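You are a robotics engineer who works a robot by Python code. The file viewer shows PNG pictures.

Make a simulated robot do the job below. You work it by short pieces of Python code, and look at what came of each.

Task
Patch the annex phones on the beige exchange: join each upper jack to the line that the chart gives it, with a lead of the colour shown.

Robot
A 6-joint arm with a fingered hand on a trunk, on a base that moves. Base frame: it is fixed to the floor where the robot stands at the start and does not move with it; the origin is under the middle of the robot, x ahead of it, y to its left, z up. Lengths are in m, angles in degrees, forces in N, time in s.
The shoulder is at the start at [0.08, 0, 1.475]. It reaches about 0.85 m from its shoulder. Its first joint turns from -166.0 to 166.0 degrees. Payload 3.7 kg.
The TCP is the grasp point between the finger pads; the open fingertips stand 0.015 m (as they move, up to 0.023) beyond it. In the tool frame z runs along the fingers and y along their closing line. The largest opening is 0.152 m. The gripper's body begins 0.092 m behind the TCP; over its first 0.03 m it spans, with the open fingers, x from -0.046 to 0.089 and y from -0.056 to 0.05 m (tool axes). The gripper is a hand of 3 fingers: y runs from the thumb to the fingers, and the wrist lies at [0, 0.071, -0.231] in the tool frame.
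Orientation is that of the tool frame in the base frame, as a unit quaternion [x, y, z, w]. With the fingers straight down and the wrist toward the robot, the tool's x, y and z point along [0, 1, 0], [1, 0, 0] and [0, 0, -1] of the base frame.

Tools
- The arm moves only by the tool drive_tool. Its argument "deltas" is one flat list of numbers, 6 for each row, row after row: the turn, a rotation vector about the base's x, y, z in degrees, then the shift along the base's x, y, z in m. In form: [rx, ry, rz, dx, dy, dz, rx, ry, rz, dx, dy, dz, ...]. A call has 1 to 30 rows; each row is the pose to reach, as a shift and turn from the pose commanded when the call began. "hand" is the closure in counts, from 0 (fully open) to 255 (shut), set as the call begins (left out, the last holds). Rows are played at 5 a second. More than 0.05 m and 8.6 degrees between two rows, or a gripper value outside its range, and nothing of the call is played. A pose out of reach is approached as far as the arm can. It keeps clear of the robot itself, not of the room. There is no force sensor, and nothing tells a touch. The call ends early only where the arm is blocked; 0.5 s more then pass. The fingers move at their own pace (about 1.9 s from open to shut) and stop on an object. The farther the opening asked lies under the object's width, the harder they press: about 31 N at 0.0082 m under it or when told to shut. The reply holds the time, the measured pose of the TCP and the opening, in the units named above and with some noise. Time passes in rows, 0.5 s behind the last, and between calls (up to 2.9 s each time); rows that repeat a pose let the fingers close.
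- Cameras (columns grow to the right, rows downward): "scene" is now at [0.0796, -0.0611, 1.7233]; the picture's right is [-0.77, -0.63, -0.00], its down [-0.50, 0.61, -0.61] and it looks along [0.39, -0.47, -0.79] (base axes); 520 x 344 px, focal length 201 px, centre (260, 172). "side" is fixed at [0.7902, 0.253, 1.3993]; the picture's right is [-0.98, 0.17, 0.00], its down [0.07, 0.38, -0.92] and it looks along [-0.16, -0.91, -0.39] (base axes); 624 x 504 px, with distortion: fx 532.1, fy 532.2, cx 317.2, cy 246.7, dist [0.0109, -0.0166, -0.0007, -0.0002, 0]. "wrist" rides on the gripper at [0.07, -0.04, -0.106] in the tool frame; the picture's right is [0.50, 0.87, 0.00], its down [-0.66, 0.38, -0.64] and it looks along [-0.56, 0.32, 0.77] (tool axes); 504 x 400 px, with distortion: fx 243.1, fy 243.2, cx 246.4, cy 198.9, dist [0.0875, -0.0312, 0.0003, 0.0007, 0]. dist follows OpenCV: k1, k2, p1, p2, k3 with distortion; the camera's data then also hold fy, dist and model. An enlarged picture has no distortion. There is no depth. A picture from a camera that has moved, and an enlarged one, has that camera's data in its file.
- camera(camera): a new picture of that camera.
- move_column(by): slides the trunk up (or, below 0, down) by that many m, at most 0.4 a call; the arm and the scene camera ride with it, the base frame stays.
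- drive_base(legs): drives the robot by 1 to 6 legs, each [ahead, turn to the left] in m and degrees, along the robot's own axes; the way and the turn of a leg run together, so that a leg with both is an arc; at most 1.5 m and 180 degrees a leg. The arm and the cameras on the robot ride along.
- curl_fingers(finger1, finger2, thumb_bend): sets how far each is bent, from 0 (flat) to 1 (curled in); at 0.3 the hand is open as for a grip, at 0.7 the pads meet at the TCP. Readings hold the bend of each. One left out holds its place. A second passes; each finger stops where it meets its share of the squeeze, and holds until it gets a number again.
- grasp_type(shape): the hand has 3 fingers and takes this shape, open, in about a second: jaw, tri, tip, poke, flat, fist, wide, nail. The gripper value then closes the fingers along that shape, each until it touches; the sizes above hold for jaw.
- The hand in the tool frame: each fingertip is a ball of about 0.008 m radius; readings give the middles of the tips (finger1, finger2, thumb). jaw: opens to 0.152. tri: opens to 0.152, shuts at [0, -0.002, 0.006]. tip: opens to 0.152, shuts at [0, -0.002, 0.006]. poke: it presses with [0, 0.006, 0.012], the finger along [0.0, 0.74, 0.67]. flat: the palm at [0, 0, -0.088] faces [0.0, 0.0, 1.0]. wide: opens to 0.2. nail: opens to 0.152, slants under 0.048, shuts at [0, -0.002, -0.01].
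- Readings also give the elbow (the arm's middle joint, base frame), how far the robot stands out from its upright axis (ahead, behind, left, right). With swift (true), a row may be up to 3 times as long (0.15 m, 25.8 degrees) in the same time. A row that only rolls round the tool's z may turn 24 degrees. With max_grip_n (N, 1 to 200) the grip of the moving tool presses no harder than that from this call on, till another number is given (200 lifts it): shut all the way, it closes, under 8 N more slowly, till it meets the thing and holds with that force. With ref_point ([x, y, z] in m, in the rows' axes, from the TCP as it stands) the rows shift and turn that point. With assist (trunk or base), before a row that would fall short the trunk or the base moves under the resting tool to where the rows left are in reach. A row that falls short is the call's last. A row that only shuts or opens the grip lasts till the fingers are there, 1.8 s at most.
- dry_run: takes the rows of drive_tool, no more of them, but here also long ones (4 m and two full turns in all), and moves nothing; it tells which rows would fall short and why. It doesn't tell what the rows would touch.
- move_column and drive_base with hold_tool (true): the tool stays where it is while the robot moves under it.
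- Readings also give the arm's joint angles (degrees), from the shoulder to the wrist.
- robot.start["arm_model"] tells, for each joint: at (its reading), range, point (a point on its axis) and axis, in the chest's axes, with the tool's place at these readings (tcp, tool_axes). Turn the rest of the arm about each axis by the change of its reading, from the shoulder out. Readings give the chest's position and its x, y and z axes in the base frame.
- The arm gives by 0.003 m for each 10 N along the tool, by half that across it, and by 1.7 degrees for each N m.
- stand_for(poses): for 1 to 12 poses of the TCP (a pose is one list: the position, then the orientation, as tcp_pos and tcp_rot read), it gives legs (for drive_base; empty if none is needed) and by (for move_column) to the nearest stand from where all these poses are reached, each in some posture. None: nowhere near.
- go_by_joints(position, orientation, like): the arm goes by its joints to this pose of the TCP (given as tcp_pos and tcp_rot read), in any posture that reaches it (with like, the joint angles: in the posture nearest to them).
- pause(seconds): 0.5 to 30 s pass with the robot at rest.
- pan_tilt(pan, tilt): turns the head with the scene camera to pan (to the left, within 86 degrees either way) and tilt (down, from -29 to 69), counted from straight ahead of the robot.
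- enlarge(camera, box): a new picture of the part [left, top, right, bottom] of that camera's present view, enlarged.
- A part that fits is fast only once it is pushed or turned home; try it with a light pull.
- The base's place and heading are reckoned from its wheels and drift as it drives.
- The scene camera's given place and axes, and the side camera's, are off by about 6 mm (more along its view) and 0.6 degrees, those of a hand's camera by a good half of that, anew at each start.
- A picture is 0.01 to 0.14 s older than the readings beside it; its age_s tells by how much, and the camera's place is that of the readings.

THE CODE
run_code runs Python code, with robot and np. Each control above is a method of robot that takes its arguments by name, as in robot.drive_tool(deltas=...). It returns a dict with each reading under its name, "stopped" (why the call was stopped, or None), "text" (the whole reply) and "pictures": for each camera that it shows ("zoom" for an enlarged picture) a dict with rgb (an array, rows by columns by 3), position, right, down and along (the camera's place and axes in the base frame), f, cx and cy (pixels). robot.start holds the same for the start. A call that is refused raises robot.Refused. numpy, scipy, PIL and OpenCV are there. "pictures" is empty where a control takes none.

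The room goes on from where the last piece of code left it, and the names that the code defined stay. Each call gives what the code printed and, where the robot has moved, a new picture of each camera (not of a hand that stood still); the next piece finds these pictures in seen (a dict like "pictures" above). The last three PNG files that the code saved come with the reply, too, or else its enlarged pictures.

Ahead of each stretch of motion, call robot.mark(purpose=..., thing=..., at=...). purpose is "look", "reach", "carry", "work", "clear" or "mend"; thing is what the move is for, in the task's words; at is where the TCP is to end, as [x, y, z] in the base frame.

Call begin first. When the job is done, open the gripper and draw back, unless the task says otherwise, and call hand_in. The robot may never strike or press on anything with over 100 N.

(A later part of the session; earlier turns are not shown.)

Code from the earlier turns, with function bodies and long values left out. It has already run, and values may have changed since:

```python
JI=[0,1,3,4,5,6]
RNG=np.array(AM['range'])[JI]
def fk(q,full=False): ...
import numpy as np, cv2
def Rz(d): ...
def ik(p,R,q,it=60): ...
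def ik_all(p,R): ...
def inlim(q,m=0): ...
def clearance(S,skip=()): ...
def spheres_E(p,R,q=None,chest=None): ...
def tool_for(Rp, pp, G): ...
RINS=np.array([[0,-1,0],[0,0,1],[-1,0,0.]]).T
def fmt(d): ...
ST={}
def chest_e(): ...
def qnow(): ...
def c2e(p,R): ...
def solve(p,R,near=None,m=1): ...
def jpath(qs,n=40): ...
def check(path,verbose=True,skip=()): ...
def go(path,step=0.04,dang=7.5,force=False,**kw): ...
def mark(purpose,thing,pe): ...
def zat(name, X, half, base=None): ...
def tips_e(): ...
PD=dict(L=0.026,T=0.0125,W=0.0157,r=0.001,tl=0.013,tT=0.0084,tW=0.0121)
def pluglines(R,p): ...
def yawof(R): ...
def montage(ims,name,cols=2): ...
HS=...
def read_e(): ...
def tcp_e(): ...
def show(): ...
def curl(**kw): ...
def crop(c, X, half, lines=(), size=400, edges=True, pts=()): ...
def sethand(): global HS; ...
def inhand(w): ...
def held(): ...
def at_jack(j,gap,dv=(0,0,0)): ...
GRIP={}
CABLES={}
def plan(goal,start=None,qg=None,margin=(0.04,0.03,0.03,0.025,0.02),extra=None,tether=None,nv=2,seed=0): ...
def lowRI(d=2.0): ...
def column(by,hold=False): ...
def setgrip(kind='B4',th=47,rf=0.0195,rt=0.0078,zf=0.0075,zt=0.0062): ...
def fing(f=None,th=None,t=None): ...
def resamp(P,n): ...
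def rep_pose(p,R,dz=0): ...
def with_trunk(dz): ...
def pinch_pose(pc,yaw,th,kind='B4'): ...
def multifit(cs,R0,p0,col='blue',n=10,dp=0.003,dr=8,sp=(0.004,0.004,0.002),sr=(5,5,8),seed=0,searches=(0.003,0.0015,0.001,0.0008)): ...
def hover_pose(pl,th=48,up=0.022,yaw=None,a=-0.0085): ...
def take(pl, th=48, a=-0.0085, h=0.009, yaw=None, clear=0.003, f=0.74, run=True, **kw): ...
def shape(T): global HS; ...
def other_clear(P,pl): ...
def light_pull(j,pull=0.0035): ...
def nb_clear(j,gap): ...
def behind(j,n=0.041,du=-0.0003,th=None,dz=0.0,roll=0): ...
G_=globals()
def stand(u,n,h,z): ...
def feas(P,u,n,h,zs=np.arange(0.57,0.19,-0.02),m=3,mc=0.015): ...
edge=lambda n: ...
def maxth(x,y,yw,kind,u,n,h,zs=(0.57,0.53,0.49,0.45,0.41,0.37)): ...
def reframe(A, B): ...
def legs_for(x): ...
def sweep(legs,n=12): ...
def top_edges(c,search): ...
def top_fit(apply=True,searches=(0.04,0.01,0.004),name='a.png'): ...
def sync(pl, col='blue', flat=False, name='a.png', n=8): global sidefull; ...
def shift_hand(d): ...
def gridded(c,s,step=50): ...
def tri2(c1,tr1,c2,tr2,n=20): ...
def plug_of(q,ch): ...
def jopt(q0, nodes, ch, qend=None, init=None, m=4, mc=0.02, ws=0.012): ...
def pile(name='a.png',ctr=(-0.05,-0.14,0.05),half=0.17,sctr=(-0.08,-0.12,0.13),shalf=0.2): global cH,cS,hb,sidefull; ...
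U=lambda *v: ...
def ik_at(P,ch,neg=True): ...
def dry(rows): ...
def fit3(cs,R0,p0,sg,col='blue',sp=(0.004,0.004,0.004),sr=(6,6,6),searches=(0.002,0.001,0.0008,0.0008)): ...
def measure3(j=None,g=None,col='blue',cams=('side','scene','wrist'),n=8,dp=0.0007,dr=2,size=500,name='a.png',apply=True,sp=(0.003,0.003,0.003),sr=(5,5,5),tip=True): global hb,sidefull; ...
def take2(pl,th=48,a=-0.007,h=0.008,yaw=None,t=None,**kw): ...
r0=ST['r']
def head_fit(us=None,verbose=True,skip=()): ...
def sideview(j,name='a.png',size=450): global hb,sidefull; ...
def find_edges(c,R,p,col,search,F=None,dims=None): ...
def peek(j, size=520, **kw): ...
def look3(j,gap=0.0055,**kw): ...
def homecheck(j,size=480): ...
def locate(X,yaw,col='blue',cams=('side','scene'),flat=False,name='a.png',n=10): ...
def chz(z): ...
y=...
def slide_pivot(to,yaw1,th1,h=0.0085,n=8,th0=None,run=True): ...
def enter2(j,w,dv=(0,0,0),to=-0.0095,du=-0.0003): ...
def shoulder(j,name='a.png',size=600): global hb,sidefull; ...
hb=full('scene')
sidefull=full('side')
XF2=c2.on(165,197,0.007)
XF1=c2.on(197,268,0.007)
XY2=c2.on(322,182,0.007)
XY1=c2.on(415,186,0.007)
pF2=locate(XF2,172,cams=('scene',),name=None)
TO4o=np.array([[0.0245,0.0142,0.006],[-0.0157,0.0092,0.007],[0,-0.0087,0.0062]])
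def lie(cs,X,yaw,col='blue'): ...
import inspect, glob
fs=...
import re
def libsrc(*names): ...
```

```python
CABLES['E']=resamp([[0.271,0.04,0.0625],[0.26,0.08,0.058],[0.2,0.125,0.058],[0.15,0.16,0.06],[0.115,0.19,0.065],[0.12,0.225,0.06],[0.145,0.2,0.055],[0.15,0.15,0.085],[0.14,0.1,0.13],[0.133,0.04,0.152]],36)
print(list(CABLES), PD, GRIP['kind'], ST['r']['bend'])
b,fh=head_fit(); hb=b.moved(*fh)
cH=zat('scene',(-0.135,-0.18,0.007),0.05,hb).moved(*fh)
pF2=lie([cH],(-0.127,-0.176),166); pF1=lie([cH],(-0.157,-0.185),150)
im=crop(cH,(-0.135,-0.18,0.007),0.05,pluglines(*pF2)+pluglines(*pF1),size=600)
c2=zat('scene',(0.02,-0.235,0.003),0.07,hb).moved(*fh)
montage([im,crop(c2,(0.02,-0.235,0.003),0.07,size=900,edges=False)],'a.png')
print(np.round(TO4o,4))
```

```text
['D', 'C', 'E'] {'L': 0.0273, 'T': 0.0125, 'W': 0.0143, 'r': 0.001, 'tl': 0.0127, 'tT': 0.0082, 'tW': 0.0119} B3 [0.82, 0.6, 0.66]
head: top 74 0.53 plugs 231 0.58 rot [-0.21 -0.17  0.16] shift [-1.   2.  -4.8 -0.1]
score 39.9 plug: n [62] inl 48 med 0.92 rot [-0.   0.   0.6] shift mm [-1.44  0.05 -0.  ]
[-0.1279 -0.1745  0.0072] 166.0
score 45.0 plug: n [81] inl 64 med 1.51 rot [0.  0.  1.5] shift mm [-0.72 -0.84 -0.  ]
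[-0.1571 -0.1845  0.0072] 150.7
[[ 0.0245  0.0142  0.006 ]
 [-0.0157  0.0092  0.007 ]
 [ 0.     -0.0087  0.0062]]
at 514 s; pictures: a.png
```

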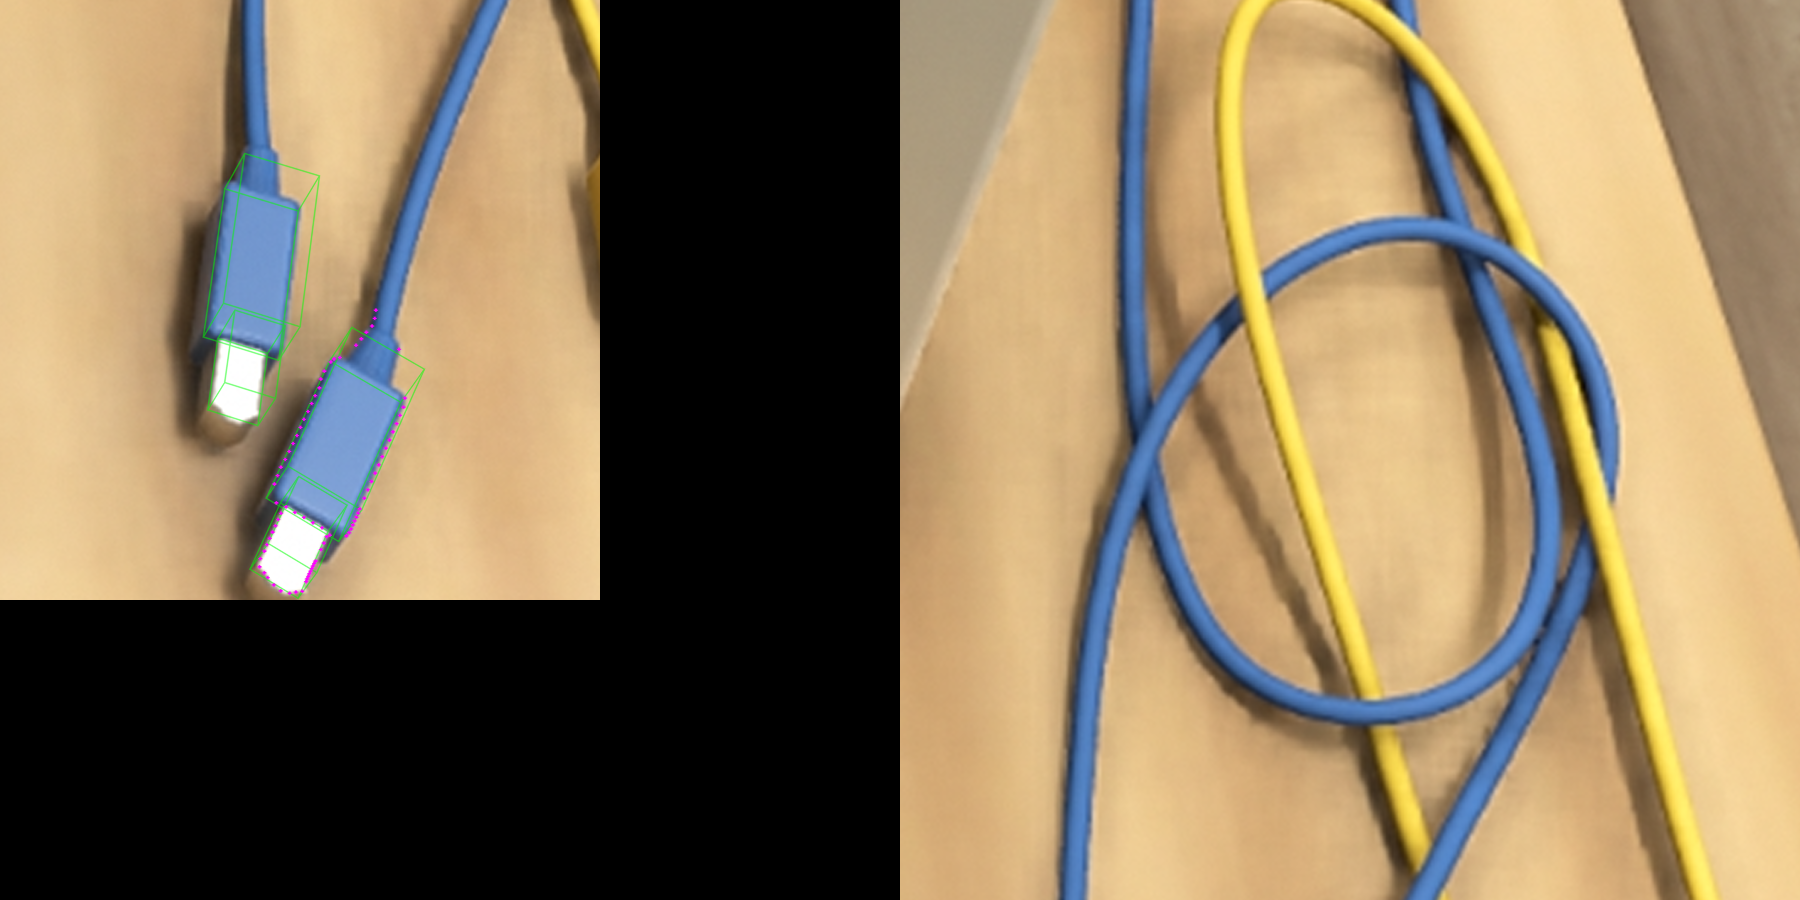

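```python
G_old=dict(GRIP); HS_old=HS
setgrip('B4',46); shape(TO4o)
for th in (44,46,48):
  for dy in (-12,-6,0):
    P=pinch_pose(pF2[1]+Rz(166)@[-0.0075,0,0.001],166+dy,th,'B4')
    row=[]
    for z in (0.45,0.49,0.53,0.57):
        ch=chz(z); q=ik_at(P,ch)
        if q is None or not inlim(q,0): row.append('   -   '+(str(np.round(q).astype(int)) if q is not None else '')); continue
        c=clearance(spheres_E(P[0],P[1],q,ch)); row.append(str(np.round(q).astype(int))+' t%d e%d'%(c['table']*1e3,c['exch']*1e3))
    print(th,dy,*row,sep=' | ')
print(RNG)
# L6 at various trunks
for th in (46,48):
    setgrip('B4',th); Gs=ST['G']; ST['G']=(GRIP['G'][0],GRIP['G'][1]+GRIP['G'][0]@[0.0075,0,-0.001]); ST['RI']=lowRI(0.5)
    for z in (0.38,0.41,0.44,0.47,0.50):
        for g in (0.02,-0.0127):
            P=at_jack('L6',g); ch=chz(z); q=ik_at(P,ch)
            print(th,z,g,None if q is None else (np.round(q).astype(int),fmt(clearance(spheres_E(P[0],P[1],q,ch)))))
    ST['G']=Gs
GRIP.update(G_old); HS=HS_old
```

```text
44 | -12 |    -   [  37   38   63   26 -116  145] | [  37   38   54   24 -108  141] t0 e18 | [ 37  40  41  23 -98 136] t0 e18 |    -   
44 | -6 |    -   [  36   38   63   25 -118  140] | [  36   38   54   23 -110  136] t0 e8 | [ 36  41  40  22 -99 132] t0 e8 |    -   
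44 | 0 |    -   [  34   38   63   23 -120  135] | [  34   38   54   22 -111  132] t0 e0 | [  34   41   40   21 -101  128] t0 e0 |    -   
46 | -12 |    -   [  37   39   59   26 -116  144] | [  37   40   49   24 -107  140] t0 e18 | [ 37  44  33  23 -96 135] t0 e18 |    -   
46 | -6 |    -   [  35   40   59   24 -117  140] | [  35   40   49   23 -109  136] t0 e7 | [ 35  44  32  21 -97 131] t0 e7 |    -   
46 | 0 |    -   [  34   40   59   23 -119  135] | [  34   40   49   21 -110  132] t0 e-1 | [ 34  44  32  20 -98 127] t0 e-1 |    -   
48 | -12 |    -   [  37   41   55   25 -115  144] | [  37   43   43   24 -106  140] t0 e18 |    -    |    -   
48 | -6 |    -   [  35   41   54   24 -117  140] | [  35   43   43   22 -107  135] t0 e7 |    -    |    -   
48 | 0 |    -   [  34   41   54   22 -118  135] | [  34   43   43   20 -109  131] t0 e-2 |    -    |    -   
[[-164.  164.]
 [ -66.  124.]
 [   2.  147.]
 [-164.  164.]
 [-115.   55.]
 [-172.  172.]]
46 0.38 0.02 (array([-17,  36,  55, -51, -45, 110]), {'table': 10, 'exch': 29, 'chart': 330, 'plugs': 35})
46 0.38 -0.0127 (array([-13,  34,  60, -47, -43, 104]), {'table': 10, 'exch': -3, 'chart': 332, 'plugs': 31})
46 0.41 0.02 (array([-17,  38,  46, -59, -40, 120]), {'table': 10, 'exch': 29, 'chart': 330, 'plugs': 35})
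46 0.41 -0.0127 (array([-13,  35,  51, -54, -39, 113]), {'table': 10, 'exch': -3, 'chart': 332, 'plugs': 31})
46 0.44 0.02 (array([-17,  42,  30, -71, -35, 136]), {'table': 10, 'exch': 29, 'chart': 330, 'plugs': 35})
46 0.44 -0.0127 (array([-13,  37,  39, -64, -34, 126]), {'table': 10, 'exch': -3, 'chart': 332, 'plugs': 31})
46 0.47 0.02 None
46 0.47 -0.0127 None
46 0.5 0.02 None
46 0.5 -0.0127 None
48 0.38 0.02 (array([-17,  38,  52, -54, -46, 114]), {'table': 10, 'exch': 30, 'chart': 329, 'plugs': 35})
48 0.38 -0.0127 (array([-14,  35,  57, -50, -44, 108]), {'table': 10, 'exch': -3, 'chart': 332, 'plugs': 31})
48 0.41 0.02 (array([-17,  40,  41, -62, -41, 124]), {'table': 10, 'exch': 30, 'chart': 329, 'plugs': 35})
48 0.41 -0.0127 (array([-14,  36,  48, -57, -40, 117]), {'table': 10, 'exch': -3, 'chart': 332, 'plugs': 31})
48 0.44 0.02 (array([-17,  47,  19, -79, -36, 147]), {'table': 10, 'exch': 30, 'chart': 329, 'plugs': 35})
48 0.44 -0.0127 (array([-14,  40,  34, -69, -35, 132]), {'table': 10, 'exch': -3, 'chart': 332, 'plugs': 31})
48 0.47 0.02 None
48 0.47 -0.0127 None
48 0.5 0.02 None
48 0.5 -0.0127 None
at 514 s; pictures: none, as the robot has not moved
```

```python
ST['what']='blue lead for 403-L6'; ST['RI']=lowRI(0.5)
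setgrip('B4',46); 
hp=hover_pose(pF2,th=46,yaw=158,up=0.024,a=-0.0075)
mark('reach','plug of the blue lead for 403-L6',hp[0])
column(0.09)
curl(finger1=0.595,finger2=0.64,thumb_bend=0.66); sethand(); print(ST['r']['bend'],ST['r']['fingertips'])
qg=ik_at(hp,chest_e()); print(qg.round())
path=plan(hp,qg=qg); ok,best=check(path)
```

```text
[0.59, 0.64, 0.66] [[0.0257, 0.0142, 0.0058], [-0.0173, 0.0097, 0.0057], [-0.0001, -0.017, 0.0053]]
[  36.   41.   51.   23. -110.  139.]
plan len 0.80 clear(table,exch,chart,plugs,cables) [ 19.   8. 424. 104. 114.] mid [103.  29. 424. 104. 114.] tcp lo [-0.11 -0.31  0.04] hi [0.15 0.07 0.33]
ok qmin [ -28.   15.   51. -103. -110. -144.] qmax [ 36.  47. 116.  23. -50. 139.] end [  36.   41.   51.   23. -110.  139.] jump 4.7 {'table': 19, 'exch': 9, 'chart': 424, 'plugs': 104}
at 517 s; pictures: scene, wrist, side
```

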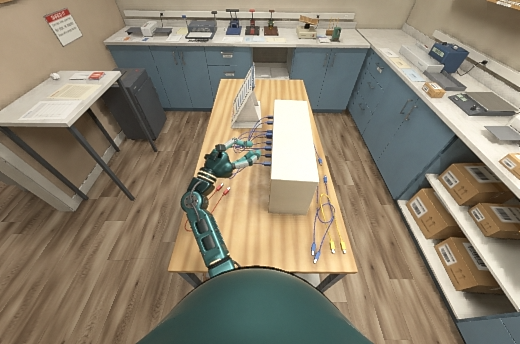

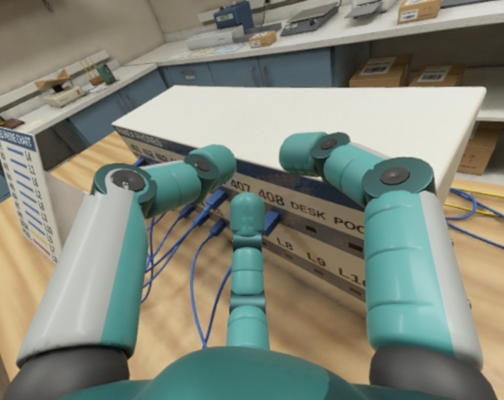

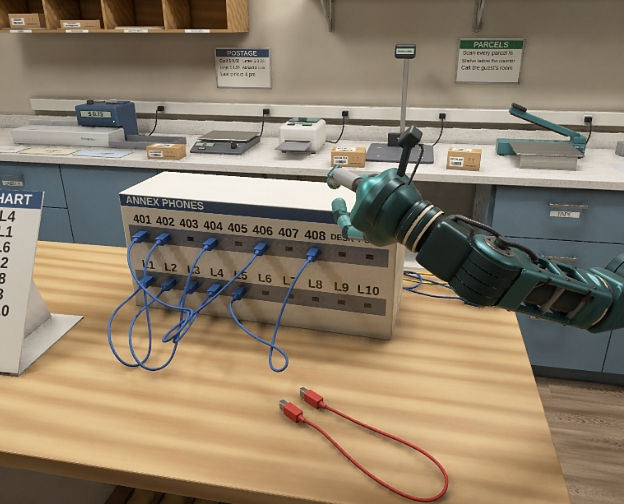

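```python
hp=hover_pose(pF2,th=46,yaw=155,up=0.024,a=-0.006)
qg=ik_at(hp,chest_e()); path=plan(hp,qg=qg,margin=(0.04,0.04,0.03,0.025,0.02)); ok,best=check(path)
if ok and best['exch']>0.010:
    go(path); fing(th=0.70); show()
```

```text
plan len 0.79 clear(table,exch,chart,plugs,cables) [ 19.  14. 472. 110. 116.] mid [ 94.  40. 473. 135. 158.] tcp lo [-0.11 -0.32  0.04] hi [0.11 0.07 0.35]
ok qmin [ -27.   15.   52. -103. -114. -144.] qmax [ 37.  43. 110.  24. -50. 141.] end [  37.   40.   52.   24. -110.  141.] jump 4.6 {'table': 19, 'exch': 14, 'chart': 473, 'plugs': 110}
ok qmin [ -27.   15.   52. -103. -114. -144.] qmax [ 37.  43. 110.  24. -50. 141.] end [  37.   40.   52.   24. -110.  141.] jump 4.6 {'table': 19, 'exch': 14, 'chart': 473, 'plugs': 110}
t 529.4 cmd [-0.114  -0.1691  0.0396] read-cmd mm [ 1.1 -1.2  1.8] 0.4 q [  36.3   41.    50.7   23.9 -109.8  140.7] bend [0.59, 0.64, 0.7] tips [[0.0248, 0.015, 0.0058], [-0.0173, 0.0097, 0.0057], [-0.0001, -0.0079, 0.006]]
at 529 s; pictures: scene, wrist, side
```

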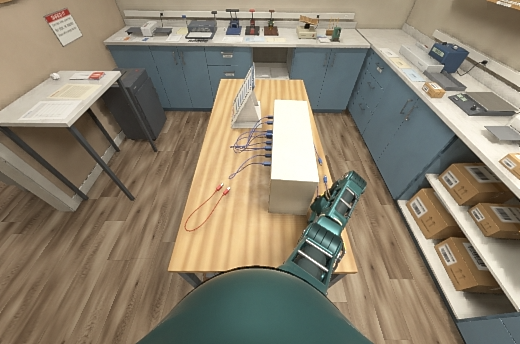

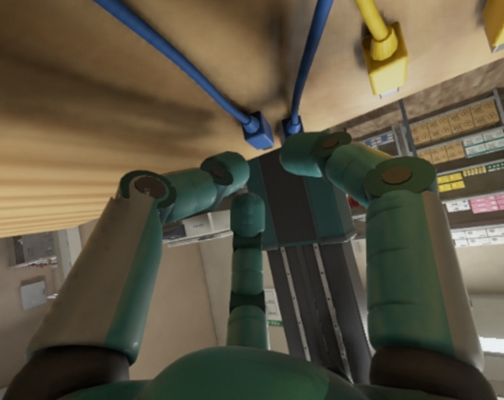

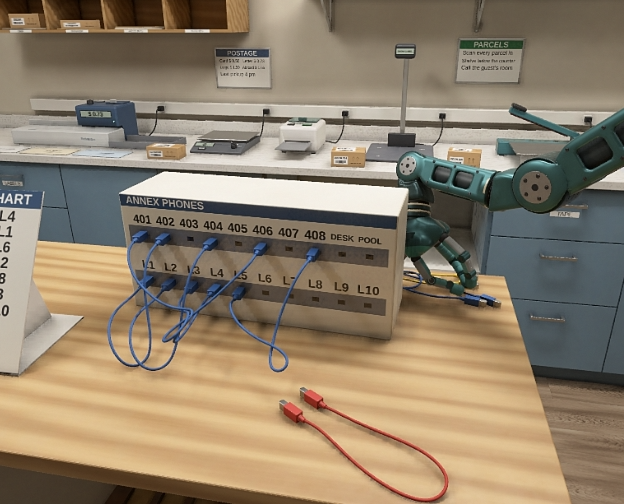

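```python
ws,w,d=sync(pF2)
print(tips_e().round(4))
cS=zat('side',(-0.11,-0.18,0.03),0.07,sidefull)
montage([crop(cS,(-0.11,-0.18,0.03),0.07,size=800,edges=False,pts=list(tips_e()))],'b.png')
```

```text
score 41.9 plug: n [62] inl 51 med 0.81 rot [0.  0.  1.2] shift mm [ 5.6  -2.69  0.  ]
score 46.2 plug: n [55] inl 49 med 0.23 rot [ 0.8  0.3 -0.1] shift mm [ 1.19  1.9  -1.88]
side [-0.1344 -0.169   0.0072] 166.8 wrist [-0.1378 -0.1708  0.006 ] 166.4 d mm [3.3 1.8 1.2]
[[-0.1241 -0.1956  0.0312]
 [-0.128  -0.1574  0.0492]
 [-0.1124 -0.1638  0.0313]]
at 529 s; pictures: a.png, b.png
```

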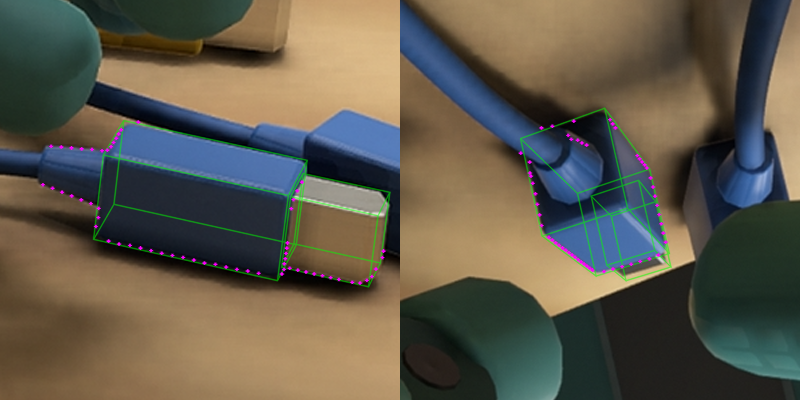

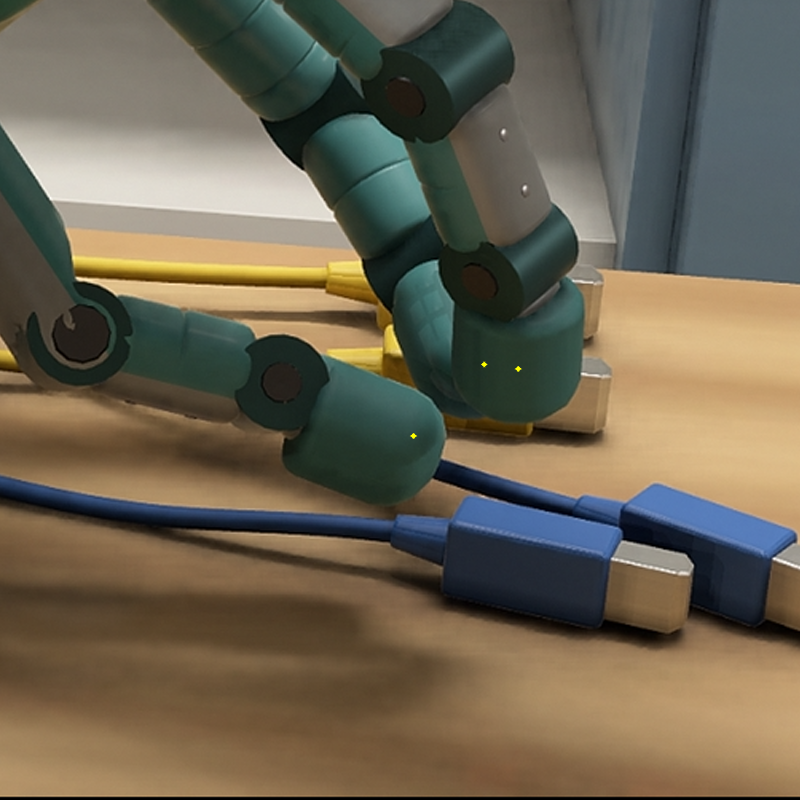

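```python
shift_hand(d)
pl=(Rz(166.6),ws[1].copy())
rows=take(pl,th=46,a=-0.0075,h=0.008,yaw=159,run=False)
mark('reach','plug of the blue lead for 403-L6',rows[-1][0])
take2(pl,th=46,a=-0.0075,h=0.008,yaw=159,t=0.64)
show()
```

```text
ok qmin [  36.   37.   52.   23. -113.  136.] qmax [  36.   38.   56.   24. -109.  139.] end [  36.   38.   52.   23. -109.  136.] jump 5.2 {'table': 0, 'exch': 6, 'chart': 616, 'plugs': 210}
ok qmin [  36.   37.   52.   23. -113.  136.] qmax [  36.   38.   56.   24. -109.  139.] end [  36.   38.   52.   23. -109.  136.] jump 5.2 {'table': 0, 'exch': 6, 'chart': 616, 'plugs': 210}
lag mm [-0.8  1.4  0.3] rot [-0.2  0.2  0.1] tips [[0.0241, 0.0148, 0.0061], [-0.0173, 0.0097, 0.0057], [-0.0001, -0.0079, 0.006]]
balls (a,t,height) mm  left [-5.3 19.1  8.1] right [ -7.3 -14.    8.2] tucked [  9.5 -15.5  26.1]
bend [0.63, 0.64, 0.7] [[0.0154, 0.0093, 0.008], [-0.0173, 0.0097, 0.0057], [-0.0008, -0.0083, 0.0051]] tips apart 24.1
t 532.2 cmd [-0.1253 -0.1624  0.0165] read-cmd mm [-0.7 -0.5  1.1] 0.3 q [  35.6   37.9   51.5   22.6 -108.9  136.7] bend [0.63, 0.64, 0.7] tips [[0.0154, 0.0093, 0.008], [-0.0173, 0.0097, 0.0057], [-0.0008, -0.0083, 0.0051]]
at 532 s; pictures: scene, wrist, side
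```

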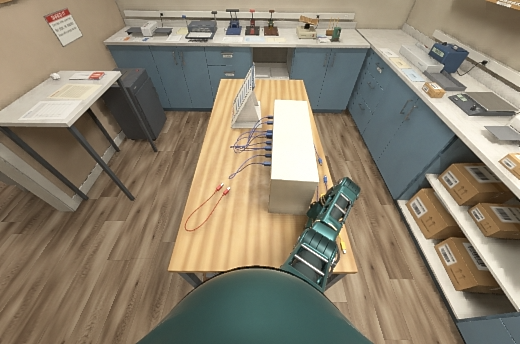

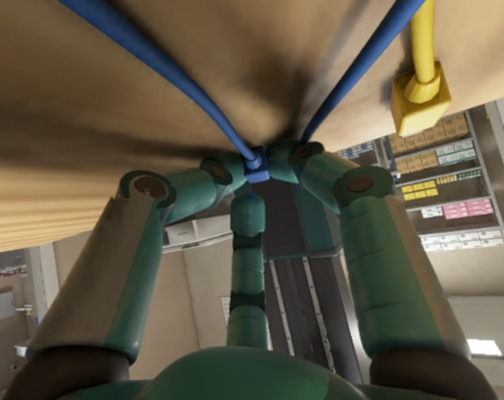

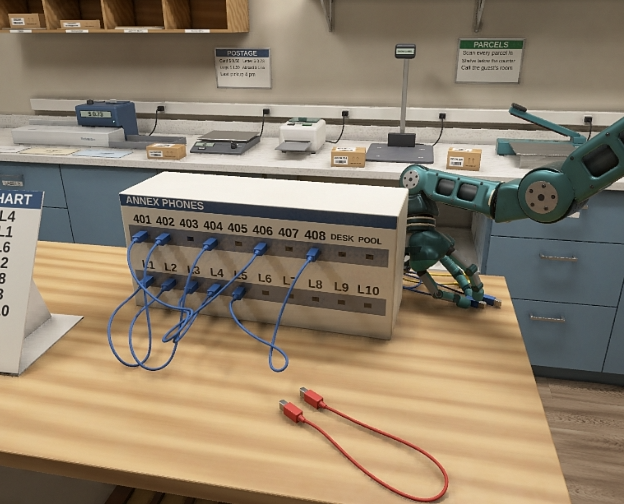

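```python
w=measure3(None,held(),cams=('side','wrist'),sp=(0.002,0.002,0.001),sr=(3,3,4)); inhand(w)
ch=chest_e(); q0=qnow()
R0=held()[0]
Q=jopt(q0,[((-0.142,-0.166,0.035),0.003,U(0,0,1,0.05),U(*R0[:,0],0.05)),((-0.165,-0.135,0.12),0.008,U(0,0,1,0.2),U(-1,0.15,0.1,0.2)),((-0.17,-0.07,0.21),0.01,U(0,0,1,0.4),U(-1,0,0,0.3))],ch)
path=jpath([q0]+list(Q),20); check(path)
```

```text
score 43.3 n [36, 22] med 0.61 offsets [[0.1, 0.0, -0.0], [-0.8, -0.1, 0.5]]
   pinch in plug [[-1.5, 14.3, -2.2], [-9.0, -8.2, 2.3]]
[  -2   33   14   38 -118  172] [-0.143 -0.176  0.034] a [ 0.15  0.11 -0.98] w [ 0.73 -0.69  0.03] {'table': 20, 'exch': 12}
[   6   28   27   97 -111    9] [-0.161 -0.137  0.117] a [-0.92  0.25  0.31] w [ 0.28 -0.16  0.95] {'table': 55, 'exch': 27}
[  20   -3   95  160 -112   46] [-0.166 -0.069  0.209] a [-0.8   0.6   0.02] w [-0.42 -0.57  0.71] {'table': 149, 'exch': 63}
LIMIT qmin [  32.   25.   17. -176. -149.  -25.] qmax [  65.   65.   84.  177. -108.  121.] end [  54.   25.   84. -171. -138.   74.] jump 353.7 {'table': 16, 'exch': 19, 'chart': 628, 'plugs': 206}
at 532 s; pictures: a.png
```

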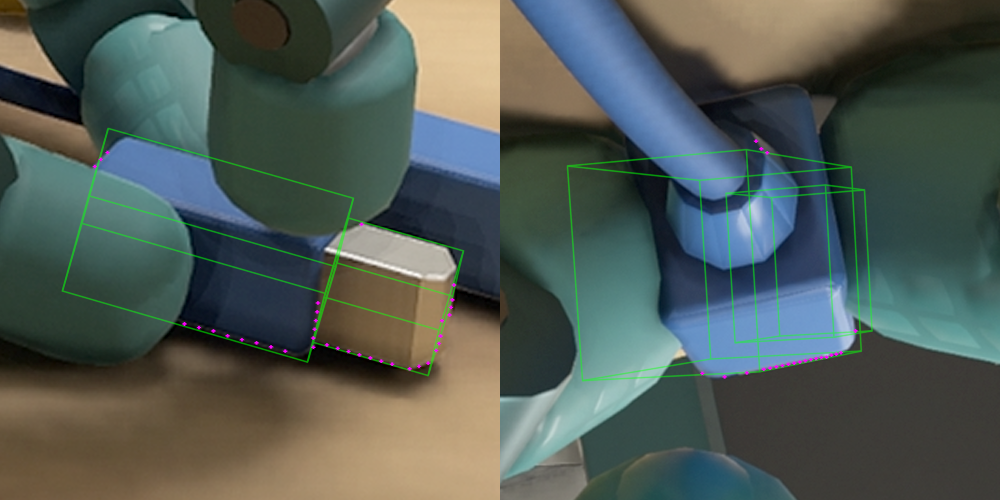

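```python
ST['cmd']=(ST['cmd'][0]-np.array([-0.0008,-0.0001,0.0005]),ST['cmd'][1])
T=tips_e(); mid=T[[0,2]].mean(0); Rg=Rz(159)
g=(Rg,np.r_[(mid+Rg[:,0]*0.0068)[:2],0.0072])
w=measure3(None,g,cams=('side','wrist'),sp=(0.002,0.002,0.001),sr=(6,4,5),dr=4,n=12); inhand(w)
print(yawof(w[0]),w)
print(plug_of(qnow(),chest_e())[:2], qnow())
```

```text
score 42.3 n [30, 19] med 0.43 offsets [[0.0, -0.0, -0.1], [-0.4, 0.1, 0.6]]
   pinch in plug [[-5.3, 11.7, 1.7], [-6.9, -12.2, 3.5]]
159.2392196078561 (array([[-0.935 , -0.3538,  0.0232],
       [ 0.3545, -0.9343,  0.0369],
       [ 0.0086,  0.0427,  0.9991]]), array([-0.1347, -0.1655,  0.0066]))
(array([[ 0.499 ,  0.6883,  0.5266],
       [-0.4937,  0.7252, -0.48  ],
       [-0.7123, -0.0204,  0.7016]]), array([-0.2637, -0.5171,  0.1844])) [  35.6   37.9   51.5   22.6 -108.9  136.7]
at 532 s; pictures: a.png
```

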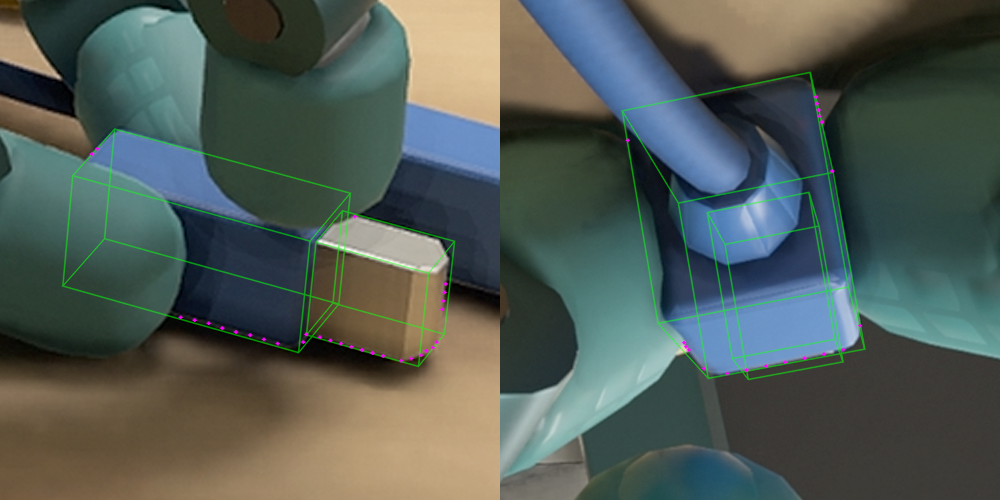

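```python
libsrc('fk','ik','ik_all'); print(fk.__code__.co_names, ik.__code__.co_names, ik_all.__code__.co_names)
used=set()
def names(co):
    s=set(co.co_names)
    for c_ in co.co_consts:
        if hasattr(c_,'co_names'): s|=names(c_)
    return s
for k_ in fs:
    f_=globals()[k_]
    if inspect.isfunction(f_): used|={n_ for n_ in names(f_.__code__) if n_ in globals() and not callable(globals()[n_]) and not inspect.ismodule(globals()[n_])}
print(sorted(used))
```

```text
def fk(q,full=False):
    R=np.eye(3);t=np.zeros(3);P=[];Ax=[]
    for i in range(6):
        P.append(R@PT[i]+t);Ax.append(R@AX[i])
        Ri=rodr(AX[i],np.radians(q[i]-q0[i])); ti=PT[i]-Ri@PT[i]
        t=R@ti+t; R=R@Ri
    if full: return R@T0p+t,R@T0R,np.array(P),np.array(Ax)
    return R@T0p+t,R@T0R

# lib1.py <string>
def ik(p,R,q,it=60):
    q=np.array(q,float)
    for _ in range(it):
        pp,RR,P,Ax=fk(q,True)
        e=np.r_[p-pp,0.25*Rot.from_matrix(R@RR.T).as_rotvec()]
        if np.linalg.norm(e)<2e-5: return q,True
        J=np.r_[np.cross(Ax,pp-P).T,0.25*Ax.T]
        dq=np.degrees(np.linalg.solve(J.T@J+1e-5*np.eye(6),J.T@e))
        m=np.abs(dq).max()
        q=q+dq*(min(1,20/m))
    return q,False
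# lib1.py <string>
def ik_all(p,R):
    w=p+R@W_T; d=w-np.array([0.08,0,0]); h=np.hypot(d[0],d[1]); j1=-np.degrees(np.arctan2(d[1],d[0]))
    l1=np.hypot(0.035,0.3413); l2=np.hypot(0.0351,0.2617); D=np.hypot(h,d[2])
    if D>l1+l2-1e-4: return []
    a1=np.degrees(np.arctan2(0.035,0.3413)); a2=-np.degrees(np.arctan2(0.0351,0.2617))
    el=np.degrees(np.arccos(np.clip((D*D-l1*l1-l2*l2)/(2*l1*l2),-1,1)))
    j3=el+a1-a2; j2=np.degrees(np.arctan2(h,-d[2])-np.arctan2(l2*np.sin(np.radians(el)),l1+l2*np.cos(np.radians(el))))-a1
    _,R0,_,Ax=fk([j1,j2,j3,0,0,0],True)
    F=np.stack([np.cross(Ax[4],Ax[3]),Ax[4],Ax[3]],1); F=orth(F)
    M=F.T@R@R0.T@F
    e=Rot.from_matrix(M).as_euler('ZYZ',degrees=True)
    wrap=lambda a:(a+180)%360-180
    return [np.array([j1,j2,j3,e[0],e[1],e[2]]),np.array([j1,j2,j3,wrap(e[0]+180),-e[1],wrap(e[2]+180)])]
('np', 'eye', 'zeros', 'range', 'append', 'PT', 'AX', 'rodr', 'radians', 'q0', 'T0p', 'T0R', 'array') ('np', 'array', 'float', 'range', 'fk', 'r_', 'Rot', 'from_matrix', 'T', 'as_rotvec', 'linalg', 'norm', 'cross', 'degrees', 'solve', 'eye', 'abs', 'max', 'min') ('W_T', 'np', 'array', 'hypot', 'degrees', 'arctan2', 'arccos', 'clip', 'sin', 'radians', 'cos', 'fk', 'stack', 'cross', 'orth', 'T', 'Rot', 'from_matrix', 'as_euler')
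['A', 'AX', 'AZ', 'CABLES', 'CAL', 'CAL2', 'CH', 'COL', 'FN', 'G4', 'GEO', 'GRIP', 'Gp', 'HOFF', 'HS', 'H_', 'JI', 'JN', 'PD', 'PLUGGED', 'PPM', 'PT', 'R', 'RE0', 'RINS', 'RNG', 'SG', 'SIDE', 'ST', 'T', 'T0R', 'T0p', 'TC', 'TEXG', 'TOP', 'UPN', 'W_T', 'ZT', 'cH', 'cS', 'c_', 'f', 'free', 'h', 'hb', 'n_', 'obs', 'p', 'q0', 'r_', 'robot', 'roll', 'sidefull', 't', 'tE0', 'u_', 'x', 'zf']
at 532 s; pictures: none, as the robot has not moved
```

```python
am=robot.start['arm_model']; print(type(am), list(am) if isinstance(am,dict) else '')
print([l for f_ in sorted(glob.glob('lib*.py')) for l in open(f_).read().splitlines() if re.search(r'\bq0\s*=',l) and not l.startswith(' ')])
print(am)
```

```text
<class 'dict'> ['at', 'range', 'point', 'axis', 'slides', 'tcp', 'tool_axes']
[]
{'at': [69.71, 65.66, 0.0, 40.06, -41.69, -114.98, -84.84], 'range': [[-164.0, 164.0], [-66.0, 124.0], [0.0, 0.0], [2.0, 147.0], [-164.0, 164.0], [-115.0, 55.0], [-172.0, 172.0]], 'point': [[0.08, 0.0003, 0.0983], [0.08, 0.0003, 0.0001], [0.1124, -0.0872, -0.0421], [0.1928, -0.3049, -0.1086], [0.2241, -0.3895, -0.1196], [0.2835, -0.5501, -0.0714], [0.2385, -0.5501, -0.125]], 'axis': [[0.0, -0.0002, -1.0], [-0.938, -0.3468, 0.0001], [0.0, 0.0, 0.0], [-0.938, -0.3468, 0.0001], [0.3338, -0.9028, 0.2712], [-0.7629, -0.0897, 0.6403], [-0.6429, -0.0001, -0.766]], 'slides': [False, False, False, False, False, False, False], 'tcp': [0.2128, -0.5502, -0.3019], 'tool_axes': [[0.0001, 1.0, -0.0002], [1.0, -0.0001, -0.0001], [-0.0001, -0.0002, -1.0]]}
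at 532 s; pictures: none, as the robot has not moved
```

```python
print(JI); q0=np.array(am['at'])[JI]
print(plug_of(qnow(),chest_e())[1], held()[1], c2e(*fk(qnow()))[0], read_e()[0])
ch=chest_e(); qa=solve(*tcp_e(),m=-1); Ra=held()[0]
Q=jopt(qa,[((-0.141,-0.165,0.035),0.003,U(0,0,1,0.05),U(*Ra[:,0],0.05)),((-0.165,-0.135,0.12),0.008,U(0,0,1,0.2),U(-1,0.2,0.0,0.2)),((-0.17,-0.07,0.21),0.01,U(0,0,1,0.4),U(-1,0,0,0.3))],ch)
path=jpath([qa]+list(Q),20); check(path)
```

```text
[0, 1, 3, 4, 5, 6]
[-0.1333 -0.1635  0.0065] [-0.1347 -0.1655  0.0066] [-0.1243 -0.1603  0.0169] [-0.126  -0.1629  0.0175]
[  38   39   54   27 -114  140] [-0.139 -0.166  0.033] a [-0.91  0.4   0.04] w [ 0.04 -0.03  1.  ] {'table': 26, 'exch': 20}
[  41   54   21   32 -114  154] [-0.15  -0.141  0.105] a [-0.7   0.55  0.45] w [ 0.35 -0.28  0.89] {'table': 52, 'exch': 33}
[  60   19   91  107 -112  168] [-0.165 -0.069  0.209] a [-0.72  0.69 -0.04] w [-0.66 -0.67  0.35] {'table': 150, 'exch': 74}
ok qmin [  37.   19.   22.   24. -115.  138.] qmax [  60.   54.   91.  107. -111.  168.] end [  60.   19.   91.  107. -112.  168.] jump 4.5 {'table': 11, 'exch': 13, 'chart': 622, 'plugs': 216}
at 532 s; pictures: none, as the robot has not moved
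```

```python
ch=chz(0.575)
for X in [(-0.12,0.03,0.56),(-0.10,0.0,0.56),(-0.08,0.05,0.56),(-0.05,0.1,0.45),(0.0,0.1,0.35),(0.05,0.1,0.25)]:
    P=tool_for(RINS,np.array(X),ST['G']); q=ik_at(P,ch); print(X,None if q is None else q.round())
qe=ik_at(tool_for(RINS,np.array((-0.10,0.02,0.56)),ST['G']),ch)
Q=jopt(qa,[((-0.16,-0.145,0.14),0.01,None,None),((-0.165,-0.09,0.22),0.01,None,None),((-0.15,-0.03,0.33),0.015,None,None),((-0.125,0.0,0.45),0.015,None,None)],ch,qend=qe)
print(qe.round())
```

```text
(-0.12, 0.03, 0.56) [ -50.   42.  160.  -83. -123.   24.]
(-0.1, 0.0, 0.56) [ -39.   43.  162.  -74. -128.   22.]
(-0.08, 0.05, 0.56) [ -45.   41.  151.  -71. -122.   37.]
(-0.05, 0.1, 0.45) [ -47.   20.  136.  -59. -106.   72.]
(0.0, 0.1, 0.35) [-40.  11. 120. -50. -88.  90.]
(0.05, 0.1, 0.25) [-34.  11.  97. -51. -69. 105.]
[  11   19   95  -28 -111  156] [-0.16  -0.145  0.14 ] a [-0.89  0.29 -0.36] w [0.05 0.84 0.54] {'table': 124, 'exch': 20}
[ -12   11  114  -55 -111  155] [-0.165 -0.09   0.22 ] a [-0.8  -0.06 -0.6 ] w [-0.18  0.97  0.15] {'table': 200, 'exch': 73}
[ -32   13  129  -70 -111  132] [-0.15 -0.03  0.33] a [-0.65 -0.47 -0.6 ] w [-0.56  0.83 -0.04] {'table': 214, 'exch': 137}
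[ -42   21  143  -74 -111   88] [-0.125 -0.     0.45 ] a [-0.42 -0.85 -0.33] w [-0.87  0.47 -0.11] {'table': 223, 'exch': 227}
[ -43.   42.  159.  -76. -125.   26.]
at 532 s; pictures: none, as the robot has not moved
```

```python
init=[[20,25,85,0,-108,140],[0,12,110,-30,-100,130],[-20,12,125,-55,-90,115],[-30,20,135,-60,-80,95],[-30,35,135,-60,-70,80]]
Q=jopt(qa,[((-0.16,-0.145,0.15),0.01,None,None),((-0.16,-0.09,0.23),0.01,None,None),((-0.14,-0.03,0.33),0.015,None,None),((-0.10,0.02,0.45),0.02,None,None),((-0.06,0.06,0.56),0.02,U(-1,0,0,0.3),U(0,-0.5,1,0.3))],ch,init=init,mc=0.03)
```

```text
[  11   18  100  -29 -111  158] [-0.16  -0.146  0.149] a [-0.84  0.32 -0.44] w [0.05 0.85 0.52] {'table': 136, 'exch': 30}
[ -13    9  120  -51 -111  145] [-0.16 -0.09  0.23] a [-0.81 -0.18 -0.55] w [-0.34  0.92  0.2 ] {'table': 211, 'exch': 83}
[ -35    8  131  -65 -111  114] [-0.14 -0.03  0.33] a [-0.61 -0.73 -0.31] w [-0.77  0.64  0.02] {'table': 219, 'exch': 132}
[ -44    7  139  -74 -100   70] [-0.099  0.019  0.45 ] a [-0.22 -0.94  0.26] w [-0.97  0.21 -0.09] {'table': 224, 'exch': 197}
[-37   8 143 -78 -83  21] [-0.06   0.061  0.559] a [-0.04 -0.47  0.88] w [-1.    0.06 -0.02] {'table': 220, 'exch': 250}
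at 532 s; pictures: none, as the robot has not moved
```

```python
mark('carry',ST['what']+' out of the pile',(-0.16,-0.09,0.23))
column(0.073)
qa=solve(*tcp_e(),m=-1); ch=chest_e()
path=jpath([qa,[24,28,78,-3,-110,148]]+list(Q[:2]),20); ok,best=check(path)
if ok and best['exch']>0.004: go(path[:50],step=0.03); show()
pile(sctr=(-0.08,-0.15,0.1),shalf=0.17)
```

```text
ok qmin [ -13.    9.   54.  -51. -111.  137.] qmax [  35.   37.  120.   22. -109.  158.] end [ -13.    9.  120.  -51. -111.  145.] jump 2.0 {'table': 75, 'exch': -18, 'chart': 575, 'plugs': 175}
at 534 s; pictures: scene, wrist, side, a.png
```

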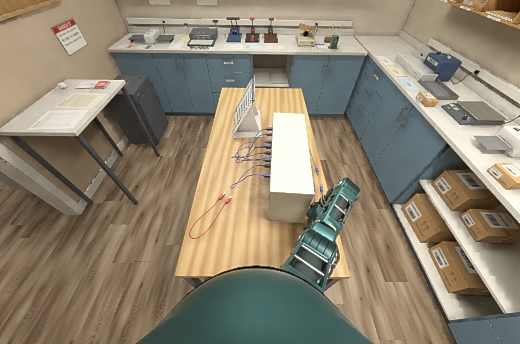

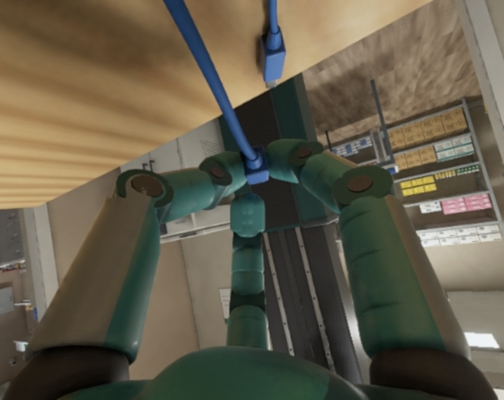

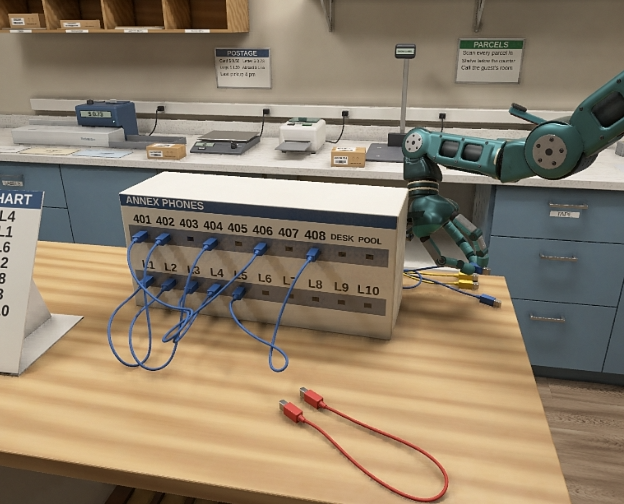

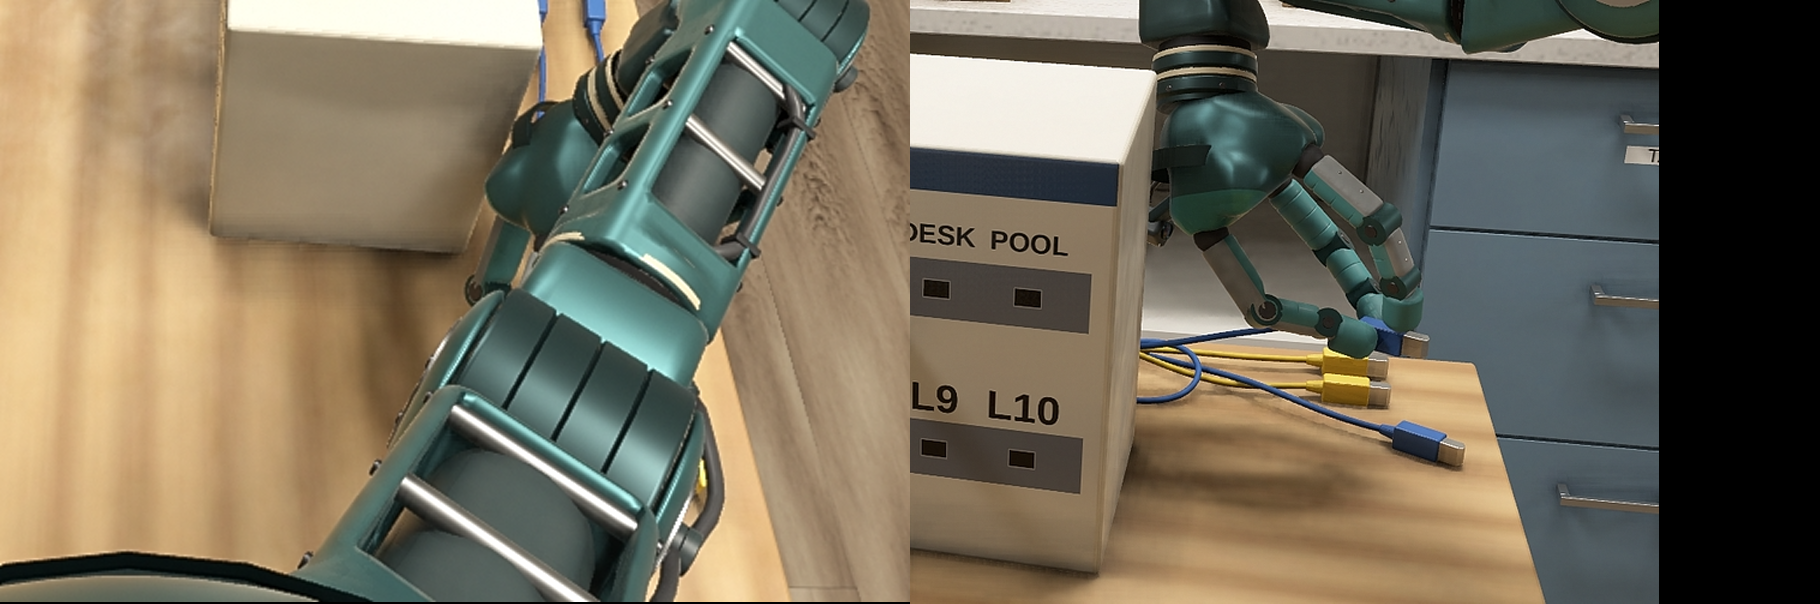

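```python
Q2=jopt(qa,[((-0.145,-0.17,0.11),0.02,None,None),((-0.155,-0.17,0.14),0.02,None,None),((-0.165,-0.16,0.17),0.02,None,None),((-0.165,-0.135,0.20),0.02,None,None),((-0.16,-0.095,0.235),0.015,None,None)],ch,qend=Q[2],init=[qa+(Q[1]-qa)*k/5 for k in range(1,6)],mc=0.028)
path=jpath([qa]+list(Q2),12); ok,best=check(path)
```

```text
[  34   29   79    7 -111  162] [-0.145 -0.171  0.11 ] a [-0.71  0.68 -0.17] w [0.15 0.38 0.91] {'table': 100, 'exch': 28}
[  23   21   99  -17 -111  166] [-0.154 -0.171  0.138] a [-0.66  0.58 -0.47] w [0.15 0.72 0.67] {'table': 129, 'exch': 30}
[  12   16  109  -32 -111  158] [-0.165 -0.16   0.17 ] a [-0.76  0.33 -0.56] w [0.03 0.88 0.47] {'table': 159, 'exch': 48}
[  -1   11  115  -43 -110  146] [-0.165 -0.135  0.2  ] a [-0.86 -0.02 -0.51] w [-0.21  0.93  0.31] {'table': 185, 'exch': 65}
[ -17    6  121  -51 -111  131] [-0.16  -0.095  0.235] a [-0.83 -0.41 -0.37] w [-0.5   0.84  0.2 ] {'table': 210, 'exch': 80}
ok qmin [ -17.    6.   54.  -51. -111.  131.] qmax [  36.   37.  121.   22. -109.  166.] end [ -17.    6.  121.  -51. -111.  131.] jump 2.4 {'table': 77, 'exch': 9, 'chart': 614, 'plugs': 210}
at 534 s; pictures: none, as the robot has not moved
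```

```python
go(path,step=0.025,dang=7); show()
pile(sctr=(-0.08,-0.15,0.12),shalf=0.18)
```

```text
ok qmin [ -17.    6.   54.  -51. -111.  131.] qmax [  36.   37.  121.   22. -109.  166.] end [ -17.    6.  121.  -51. -111.  131.] jump 2.4 {'table': 77, 'exch': 9, 'chart': 614, 'plugs': 210}
t 537.6 cmd [-0.1582 -0.081   0.2349] read-cmd mm [ 0.3  0.  -0.9] 0.2 q [ -16.6    6.1  120.9  -51.1 -110.7  131.5] bend [0.63, 0.64, 0.69] tips [[0.0154, 0.0093, 0.008], [-0.0173, 0.0097, 0.0057], [-0.0008, -0.0083, 0.0051]]
at 538 s; pictures: scene, wrist, side, a.png
```

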